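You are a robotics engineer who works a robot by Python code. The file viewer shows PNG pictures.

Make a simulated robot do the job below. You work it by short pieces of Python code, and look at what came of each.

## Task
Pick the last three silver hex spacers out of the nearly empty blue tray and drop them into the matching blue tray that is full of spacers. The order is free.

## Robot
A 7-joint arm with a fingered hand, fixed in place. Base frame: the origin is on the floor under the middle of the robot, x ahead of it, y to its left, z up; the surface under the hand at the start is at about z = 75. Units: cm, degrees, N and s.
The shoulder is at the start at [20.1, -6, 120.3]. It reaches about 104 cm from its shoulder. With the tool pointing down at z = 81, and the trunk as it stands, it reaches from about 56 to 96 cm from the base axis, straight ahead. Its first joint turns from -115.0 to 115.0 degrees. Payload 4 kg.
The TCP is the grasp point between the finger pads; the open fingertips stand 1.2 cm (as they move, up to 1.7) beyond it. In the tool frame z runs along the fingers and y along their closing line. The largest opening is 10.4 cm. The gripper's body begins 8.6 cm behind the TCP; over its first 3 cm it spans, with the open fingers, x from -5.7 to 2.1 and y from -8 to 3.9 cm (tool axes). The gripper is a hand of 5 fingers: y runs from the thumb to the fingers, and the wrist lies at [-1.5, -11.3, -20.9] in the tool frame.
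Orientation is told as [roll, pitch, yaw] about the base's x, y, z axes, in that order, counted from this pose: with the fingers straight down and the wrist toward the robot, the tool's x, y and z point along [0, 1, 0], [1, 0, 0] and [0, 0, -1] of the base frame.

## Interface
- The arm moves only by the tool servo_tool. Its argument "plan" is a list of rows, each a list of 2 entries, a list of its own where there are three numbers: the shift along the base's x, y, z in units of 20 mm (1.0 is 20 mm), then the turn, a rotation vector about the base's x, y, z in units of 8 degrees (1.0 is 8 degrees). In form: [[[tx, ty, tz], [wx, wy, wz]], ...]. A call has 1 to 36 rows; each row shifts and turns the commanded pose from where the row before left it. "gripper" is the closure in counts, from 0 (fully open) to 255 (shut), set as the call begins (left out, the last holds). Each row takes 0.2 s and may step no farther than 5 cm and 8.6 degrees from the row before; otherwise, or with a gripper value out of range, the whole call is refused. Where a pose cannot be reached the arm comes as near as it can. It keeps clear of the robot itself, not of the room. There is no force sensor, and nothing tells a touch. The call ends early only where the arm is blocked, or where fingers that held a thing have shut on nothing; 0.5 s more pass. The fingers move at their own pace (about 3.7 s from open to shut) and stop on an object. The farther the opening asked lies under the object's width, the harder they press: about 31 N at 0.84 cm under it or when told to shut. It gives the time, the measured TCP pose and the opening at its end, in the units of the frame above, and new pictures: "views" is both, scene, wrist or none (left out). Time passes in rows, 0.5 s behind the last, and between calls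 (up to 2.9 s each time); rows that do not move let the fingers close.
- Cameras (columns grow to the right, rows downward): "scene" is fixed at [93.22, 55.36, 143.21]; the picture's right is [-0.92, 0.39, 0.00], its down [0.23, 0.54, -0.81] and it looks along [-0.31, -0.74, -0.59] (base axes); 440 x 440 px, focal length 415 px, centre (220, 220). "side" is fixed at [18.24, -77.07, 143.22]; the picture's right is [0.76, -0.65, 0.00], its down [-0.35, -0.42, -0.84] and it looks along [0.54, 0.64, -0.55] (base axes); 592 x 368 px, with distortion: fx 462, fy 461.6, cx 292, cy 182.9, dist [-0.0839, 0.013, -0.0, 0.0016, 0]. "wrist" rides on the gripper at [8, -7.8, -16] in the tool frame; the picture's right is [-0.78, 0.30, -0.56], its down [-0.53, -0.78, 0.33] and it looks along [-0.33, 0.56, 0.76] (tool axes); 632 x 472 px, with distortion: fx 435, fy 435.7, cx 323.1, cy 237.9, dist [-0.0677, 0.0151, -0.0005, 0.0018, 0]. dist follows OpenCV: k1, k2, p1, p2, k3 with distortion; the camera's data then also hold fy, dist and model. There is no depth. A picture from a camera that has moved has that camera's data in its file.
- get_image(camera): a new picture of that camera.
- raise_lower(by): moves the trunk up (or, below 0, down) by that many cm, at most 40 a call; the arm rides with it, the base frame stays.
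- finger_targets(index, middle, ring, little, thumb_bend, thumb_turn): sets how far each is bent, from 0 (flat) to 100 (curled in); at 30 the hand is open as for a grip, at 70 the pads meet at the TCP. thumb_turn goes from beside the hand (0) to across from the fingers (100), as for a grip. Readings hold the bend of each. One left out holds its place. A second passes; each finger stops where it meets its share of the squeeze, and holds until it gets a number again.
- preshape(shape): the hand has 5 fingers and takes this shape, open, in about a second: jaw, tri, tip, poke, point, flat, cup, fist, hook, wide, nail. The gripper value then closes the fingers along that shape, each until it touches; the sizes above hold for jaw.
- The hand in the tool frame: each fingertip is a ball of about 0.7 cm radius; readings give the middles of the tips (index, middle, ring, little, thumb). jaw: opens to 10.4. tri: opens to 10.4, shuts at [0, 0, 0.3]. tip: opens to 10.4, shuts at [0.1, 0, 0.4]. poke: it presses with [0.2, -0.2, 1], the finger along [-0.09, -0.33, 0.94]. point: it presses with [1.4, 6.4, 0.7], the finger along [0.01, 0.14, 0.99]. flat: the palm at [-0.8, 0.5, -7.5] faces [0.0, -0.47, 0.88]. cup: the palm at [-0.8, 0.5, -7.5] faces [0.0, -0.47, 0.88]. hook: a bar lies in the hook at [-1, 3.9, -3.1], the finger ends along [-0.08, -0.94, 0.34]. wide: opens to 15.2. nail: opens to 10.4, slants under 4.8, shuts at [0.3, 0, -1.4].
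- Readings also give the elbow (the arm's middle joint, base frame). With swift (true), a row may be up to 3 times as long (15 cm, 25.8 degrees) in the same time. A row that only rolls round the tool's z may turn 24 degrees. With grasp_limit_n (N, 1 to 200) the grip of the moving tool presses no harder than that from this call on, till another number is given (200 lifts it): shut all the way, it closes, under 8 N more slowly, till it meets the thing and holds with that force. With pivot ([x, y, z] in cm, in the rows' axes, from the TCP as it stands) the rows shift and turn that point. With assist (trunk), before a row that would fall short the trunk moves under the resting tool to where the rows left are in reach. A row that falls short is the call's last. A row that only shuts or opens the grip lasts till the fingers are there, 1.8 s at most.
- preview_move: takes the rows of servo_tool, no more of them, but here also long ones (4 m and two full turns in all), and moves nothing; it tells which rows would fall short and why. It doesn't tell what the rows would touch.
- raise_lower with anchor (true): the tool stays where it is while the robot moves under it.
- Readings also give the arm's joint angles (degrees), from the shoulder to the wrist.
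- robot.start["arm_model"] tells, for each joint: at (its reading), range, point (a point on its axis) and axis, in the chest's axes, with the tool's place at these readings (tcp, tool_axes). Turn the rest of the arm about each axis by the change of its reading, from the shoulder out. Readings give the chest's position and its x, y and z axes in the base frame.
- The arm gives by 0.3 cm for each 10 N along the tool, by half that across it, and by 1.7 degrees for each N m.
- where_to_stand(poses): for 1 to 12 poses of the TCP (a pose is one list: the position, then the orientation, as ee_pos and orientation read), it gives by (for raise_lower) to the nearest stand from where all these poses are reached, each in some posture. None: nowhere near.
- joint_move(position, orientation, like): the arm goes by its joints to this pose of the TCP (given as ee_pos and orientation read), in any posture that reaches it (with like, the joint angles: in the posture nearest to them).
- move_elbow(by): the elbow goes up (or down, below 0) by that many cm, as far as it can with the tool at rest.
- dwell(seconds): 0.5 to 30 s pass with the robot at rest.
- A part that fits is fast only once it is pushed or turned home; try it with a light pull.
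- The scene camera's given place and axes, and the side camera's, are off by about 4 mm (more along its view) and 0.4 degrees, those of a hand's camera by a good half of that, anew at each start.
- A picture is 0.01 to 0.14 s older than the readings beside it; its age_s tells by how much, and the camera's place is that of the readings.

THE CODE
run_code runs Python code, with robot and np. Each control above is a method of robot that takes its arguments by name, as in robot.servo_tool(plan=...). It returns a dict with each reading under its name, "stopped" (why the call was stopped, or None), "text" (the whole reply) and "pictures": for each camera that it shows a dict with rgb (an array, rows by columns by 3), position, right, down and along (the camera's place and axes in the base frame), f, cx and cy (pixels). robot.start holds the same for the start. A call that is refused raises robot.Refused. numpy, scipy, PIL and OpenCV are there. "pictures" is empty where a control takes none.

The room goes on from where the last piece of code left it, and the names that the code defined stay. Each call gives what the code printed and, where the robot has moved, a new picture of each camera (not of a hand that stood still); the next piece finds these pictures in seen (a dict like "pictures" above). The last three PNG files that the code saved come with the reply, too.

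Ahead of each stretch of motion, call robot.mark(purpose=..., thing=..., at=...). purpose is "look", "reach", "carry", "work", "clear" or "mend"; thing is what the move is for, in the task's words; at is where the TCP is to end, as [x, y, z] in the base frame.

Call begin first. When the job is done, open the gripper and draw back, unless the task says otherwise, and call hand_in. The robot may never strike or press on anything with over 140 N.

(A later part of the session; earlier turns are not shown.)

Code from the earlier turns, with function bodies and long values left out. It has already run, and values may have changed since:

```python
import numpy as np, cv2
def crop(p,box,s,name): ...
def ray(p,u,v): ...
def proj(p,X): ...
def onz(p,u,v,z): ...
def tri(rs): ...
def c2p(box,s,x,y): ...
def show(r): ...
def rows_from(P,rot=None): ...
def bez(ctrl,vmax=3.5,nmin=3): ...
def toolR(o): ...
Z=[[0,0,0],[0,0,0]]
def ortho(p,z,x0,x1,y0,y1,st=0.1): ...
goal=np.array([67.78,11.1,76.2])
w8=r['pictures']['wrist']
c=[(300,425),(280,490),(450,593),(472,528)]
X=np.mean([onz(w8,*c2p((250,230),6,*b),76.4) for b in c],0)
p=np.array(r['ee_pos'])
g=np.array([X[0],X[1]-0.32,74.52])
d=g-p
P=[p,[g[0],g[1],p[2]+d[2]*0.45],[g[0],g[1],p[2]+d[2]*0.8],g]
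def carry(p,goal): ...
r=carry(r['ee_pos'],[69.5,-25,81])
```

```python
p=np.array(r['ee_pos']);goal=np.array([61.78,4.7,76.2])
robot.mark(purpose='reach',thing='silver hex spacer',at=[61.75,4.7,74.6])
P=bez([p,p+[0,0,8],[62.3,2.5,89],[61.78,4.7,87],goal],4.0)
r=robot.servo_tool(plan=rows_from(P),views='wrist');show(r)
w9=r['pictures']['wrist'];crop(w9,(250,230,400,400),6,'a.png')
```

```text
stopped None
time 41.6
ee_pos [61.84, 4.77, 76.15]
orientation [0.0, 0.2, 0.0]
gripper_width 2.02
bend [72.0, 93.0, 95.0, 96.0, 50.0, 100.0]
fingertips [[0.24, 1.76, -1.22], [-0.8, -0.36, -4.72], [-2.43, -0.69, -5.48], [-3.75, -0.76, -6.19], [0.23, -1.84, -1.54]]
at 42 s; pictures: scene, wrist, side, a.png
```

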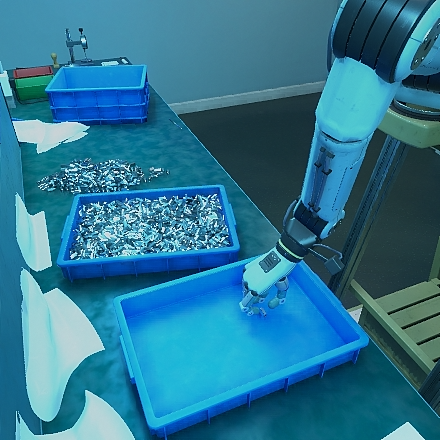

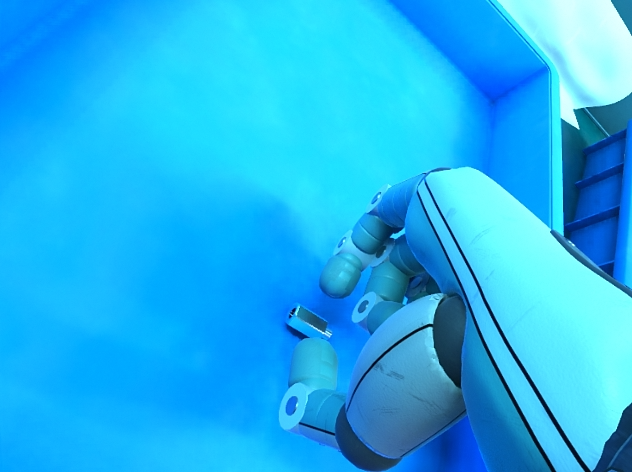

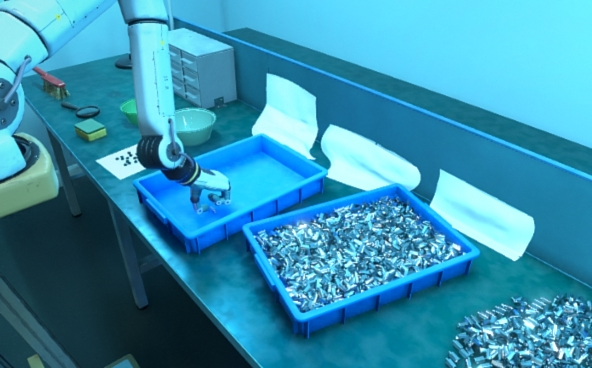

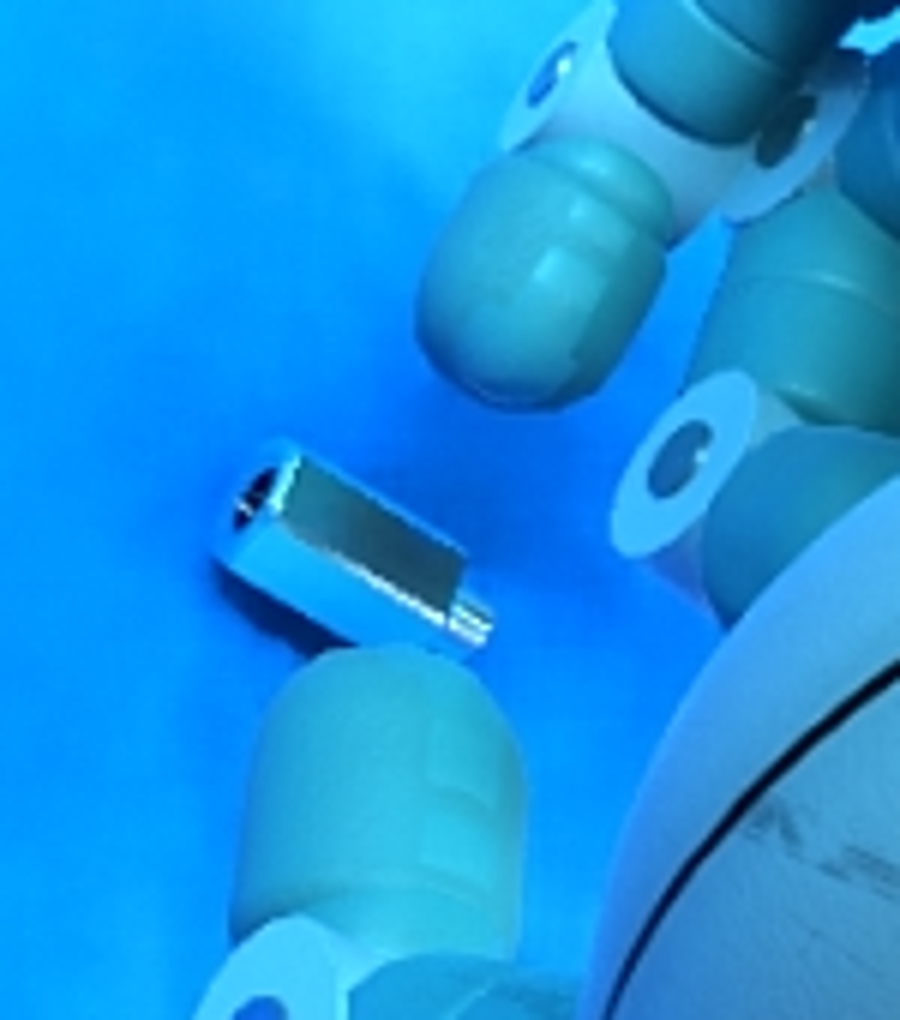

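```python
c=[(298,450),(277,515),(447,618),(470,553)]
X=np.mean([onz(w9,*c2p((250,230),6,*b),76.4) for b in c],0);print(X)
p=np.array(r['ee_pos']);g=np.array([X[0]+0.05,X[1]-0.38,74.5]);d=g-p;print(d)
assert np.abs(d[:2]).max()<0.6
P=[p,[g[0],g[1],p[2]+d[2]*0.35],[g[0],g[1],p[2]+d[2]*0.8],g]
r=robot.servo_tool(plan=rows_from(P));show(r)
r=robot.servo_tool(plan=[Z],gripper=255,grasp_limit_n=5,views='wrist');show(r)
crop(r['pictures']['wrist'],(250,230,400,400),6,'a.png')
if r['gripper_width']>0.45:
    robot.mark(purpose='carry',thing='silver hex spacer',at=[66,-24,81])
    r=robot.servo_tool(plan=[[[0,0,0.4],[0,0,0]]]*3,views='wrist');show(r)
    crop(r['pictures']['wrist'],(250,230,400,400),6,'b.png')
```

```text
[61.73  5.04 76.4 ]
[-0.06 -0.11 -1.65]
stopped None
time 46.9
ee_pos [61.78, 4.68, 74.64]
orientation [0.1, 0.0, 0.0]
gripper_width 2.1
bend [72.0, 93.0, 95.0, 96.0, 50.0, 100.0]
fingertips [[0.31, 1.82, -1.37], [-0.8, -0.36, -4.72], [-2.43, -0.69, -5.48], [-3.75, -0.76, -6.19], [0.23, -1.84, -1.54]]
stopped None
time 48.9
ee_pos [61.97, 4.57, 74.67]
orientation [0.1, 0.0, -0.1]
gripper_width 0.85
bend [75.0, 97.0, 99.0, 100.0, 50.0, 100.0]
fingertips [[0.43, 1.01, -1.47], [-0.77, -0.39, -5.4], [-2.5, -0.69, -6.08], [-3.57, -0.74, -6.77], [0.21, -1.17, -1.58]]
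stopped None
time 50.6
ee_pos [61.96, 4.58, 76.78]
orientation [0.0, 0.2, 0.0]
gripper_width 0.54
bend [75.0, 100.0, 100.0, 100.0, 50.0, 100.0]
fingertips [[0.4, 0.84, -1.23], [-0.81, -0.29, -5.65], [-2.4, -0.48, -6.46], [-3.66, -0.57, -6.92], [0.21, -1.17, -1.58]]
at 51 s; pictures: scene, wrist, side, a.png, b.png
```

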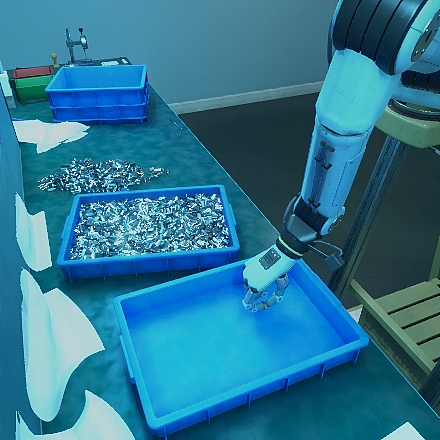

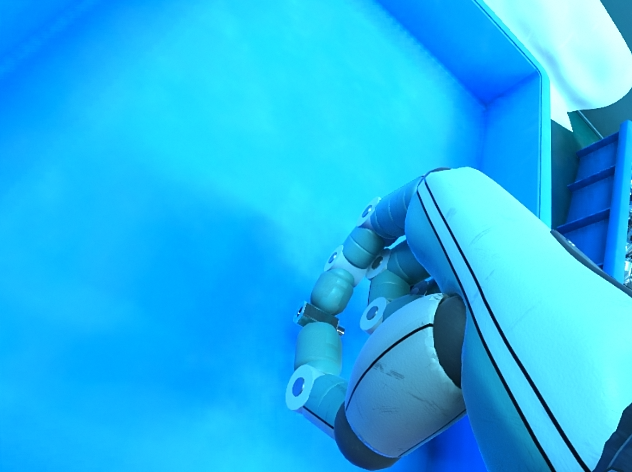

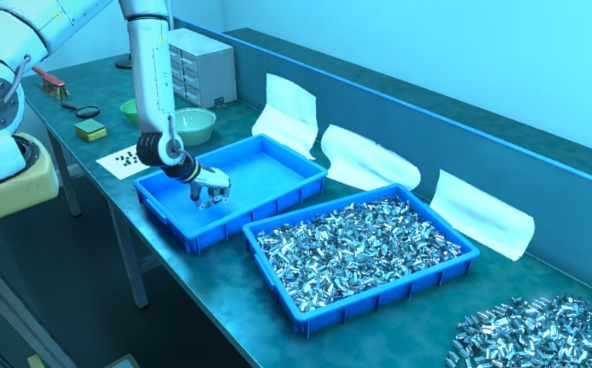

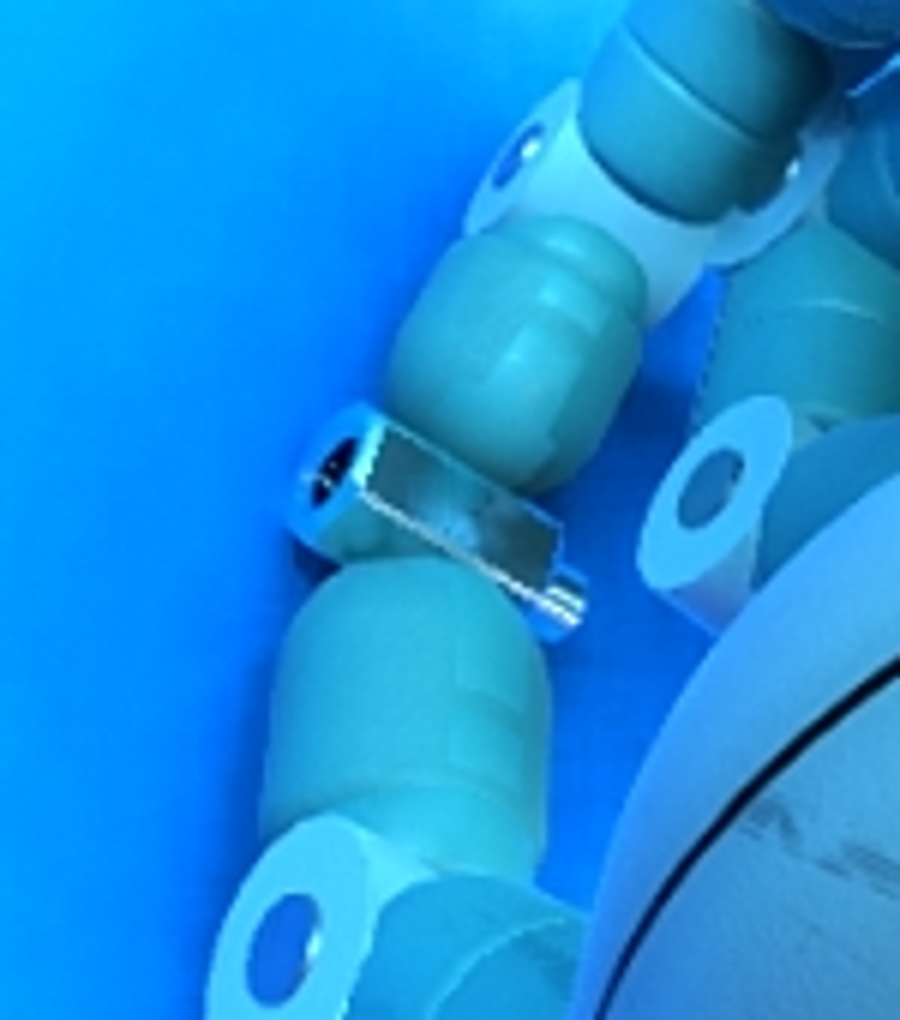

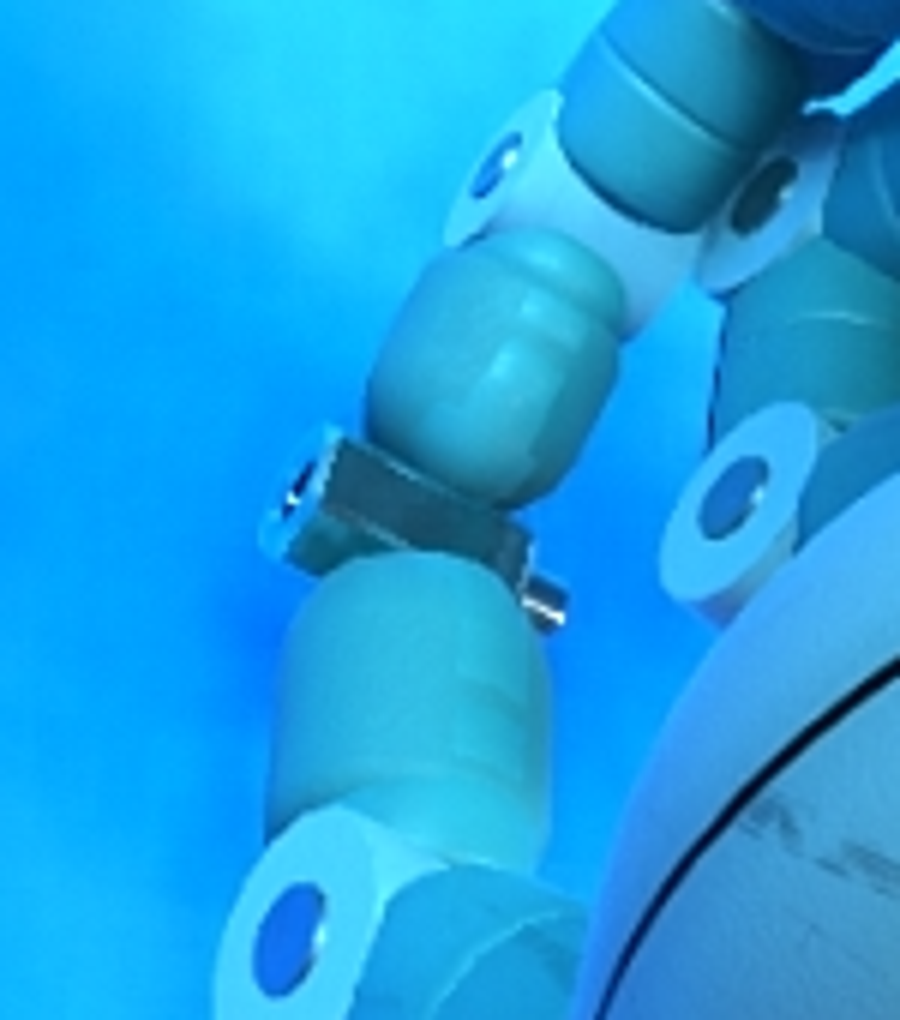

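```python
r=carry(r['ee_pos'],[70.5,-29,81])
```

```text
stopped None
time 55.9
ee_pos [70.43, -28.98, 81.11]
orientation [0.1, 0.2, 0.0]
gripper_width 0.5
bend [75.0, 100.0, 100.0, 100.0, 50.0, 100.0]
fingertips [[0.41, 0.93, -1.42], [-0.81, -0.29, -5.65], [-2.4, -0.48, -6.46], [-3.66, -0.57, -6.92], [0.23, -1.18, -1.5]]
stopped None
time 58.0
ee_pos [70.42, -28.98, 81.1]
orientation [0.1, 0.2, 0.0]
gripper_width 2.08
bend [72.0, 93.0, 96.0, 96.0, 50.0, 100.0]
fingertips [[0.26, 1.75, -1.41], [-0.93, -0.44, -4.66], [-2.55, -0.72, -5.71], [-3.67, -0.74, -6.21], [0.33, -1.75, -1.57]]
at 58 s; pictures: scene, wrist, side, a.png, b.png
```

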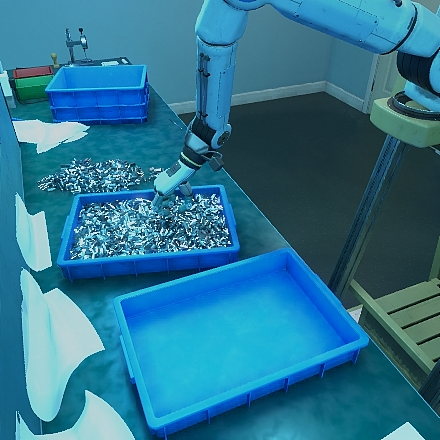

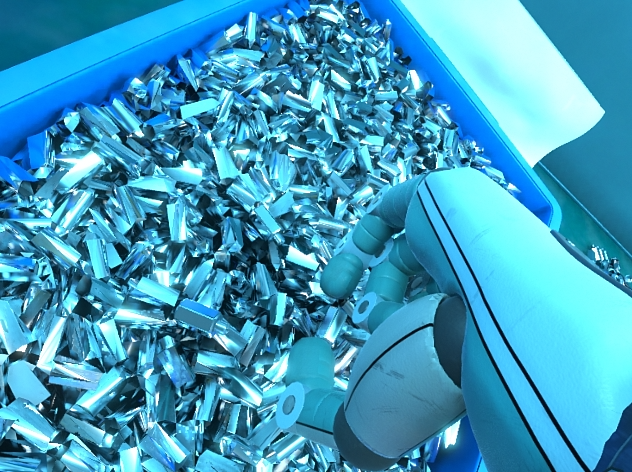

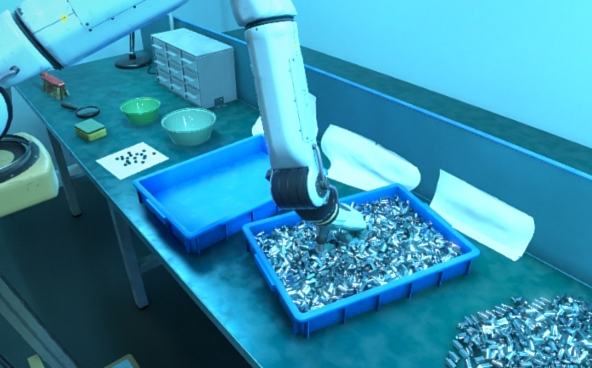

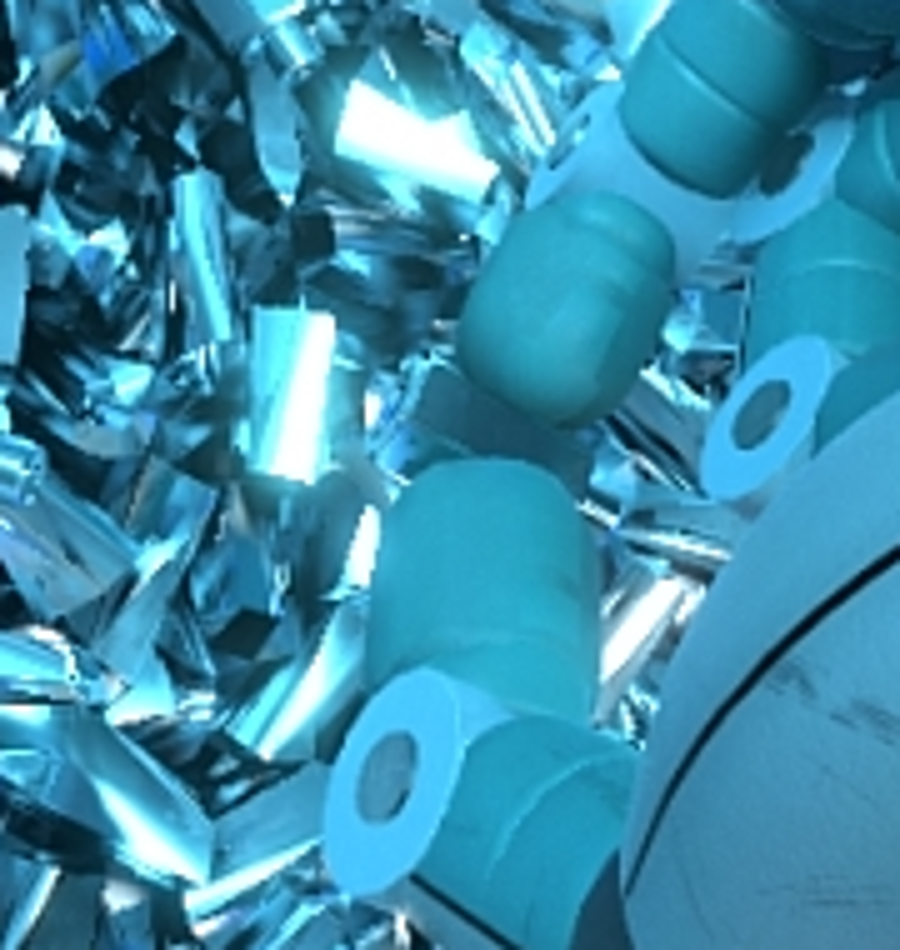

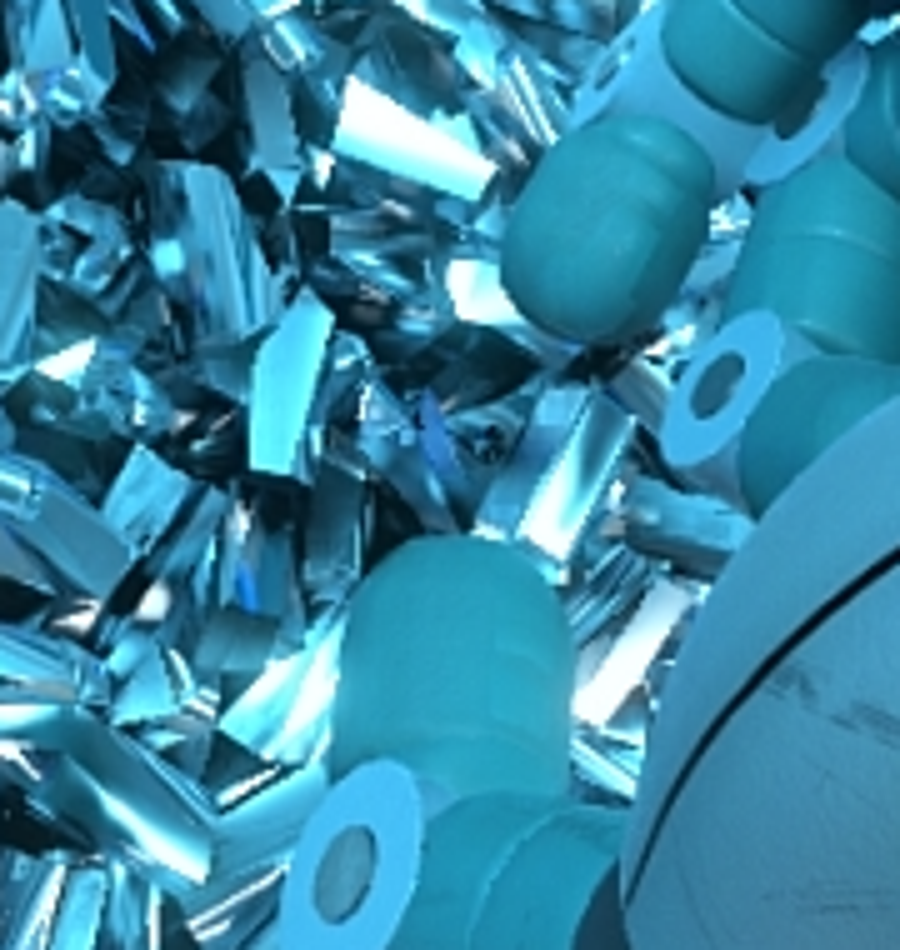

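```python
p=np.array(r['ee_pos']);goal=np.array([68,-30,96])
robot.mark(purpose='clear',thing='blue tray full of spacers',at=list(map(float,goal)))
P=bez([p,p+[0,0,8],goal],3.0)
r=robot.servo_tool(plan=rows_from(P),gripper=0,views='wrist');show(r)
w=r['pictures']['wrist'];print(proj(w,[[74,-26,80.3],[69.3,-24.7,80.3],[70.4,-28.7,80.3]]))
crop(w,(100,290,300,470),5,'a.png')
```

```text
stopped None
time 61.3
ee_pos [68.02, -29.88, 95.92]
orientation [0.0, 0.2, -0.1]
gripper_width 10.42
bend [30.0, 93.0, 95.0, 96.0, 30.0, 97.0]
fingertips [[0.04, 5.72, 0.22], [-0.93, -0.44, -4.66], [-2.5, -0.66, -5.45], [-3.6, -0.83, -6.17], [-0.07, -5.89, 0.15]]
[[190.86 264.39]
 [144.56 309.06]
 [200.49 322.28]]
at 62 s; pictures: scene, wrist, side, a.png
```

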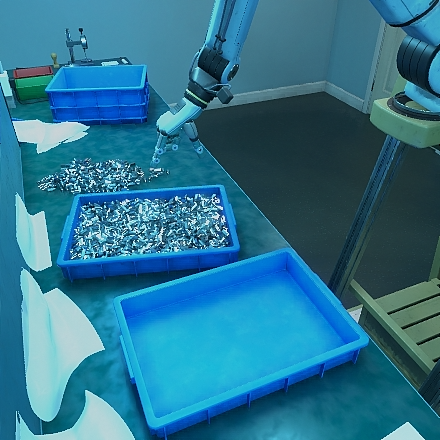

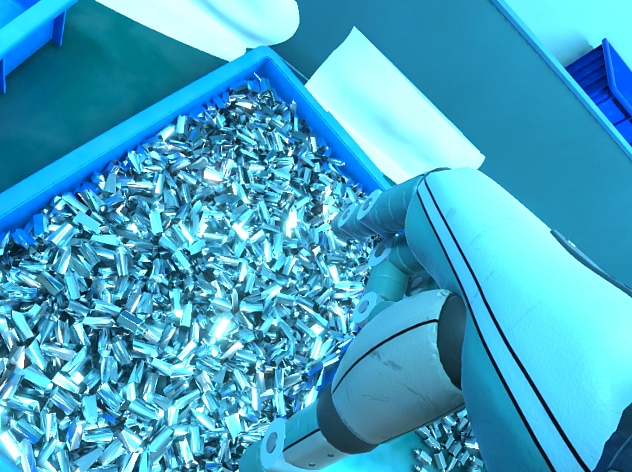

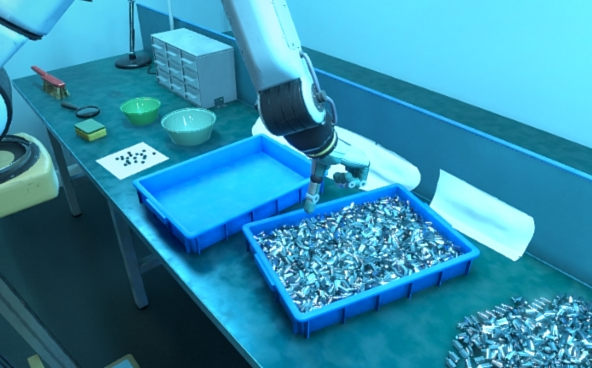

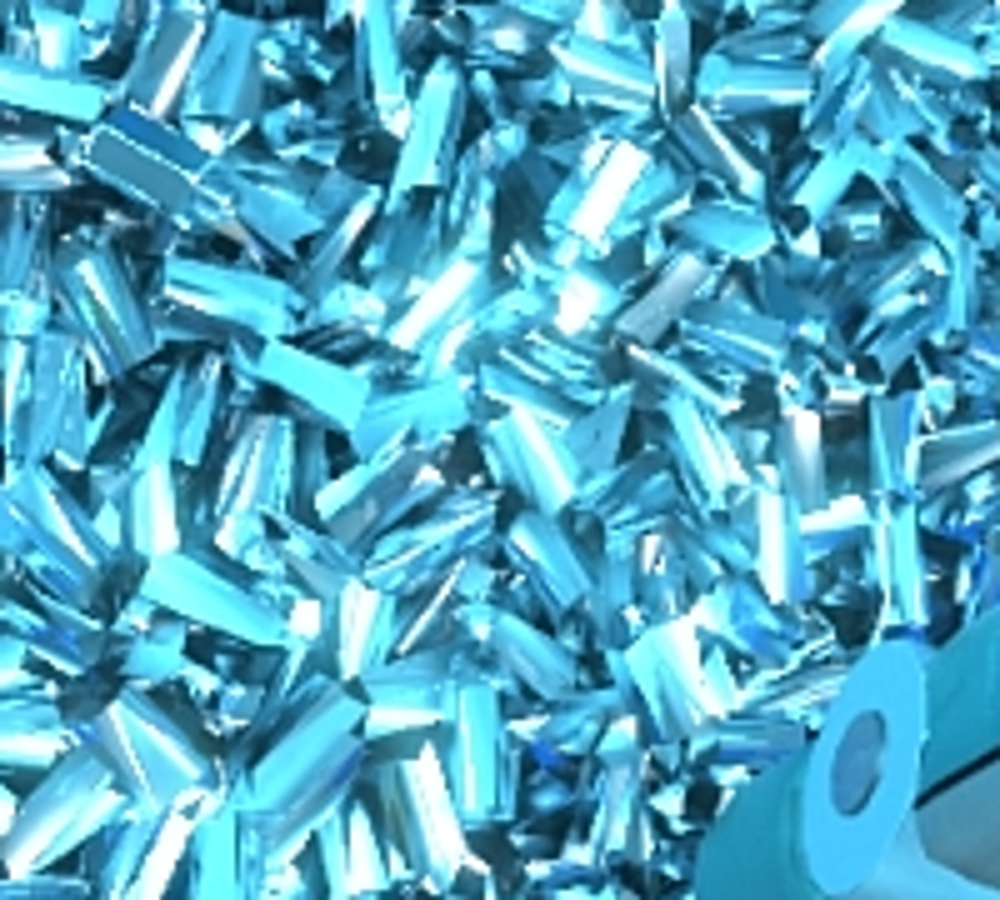

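Request:
hand_in()

```text
Handed in.
```

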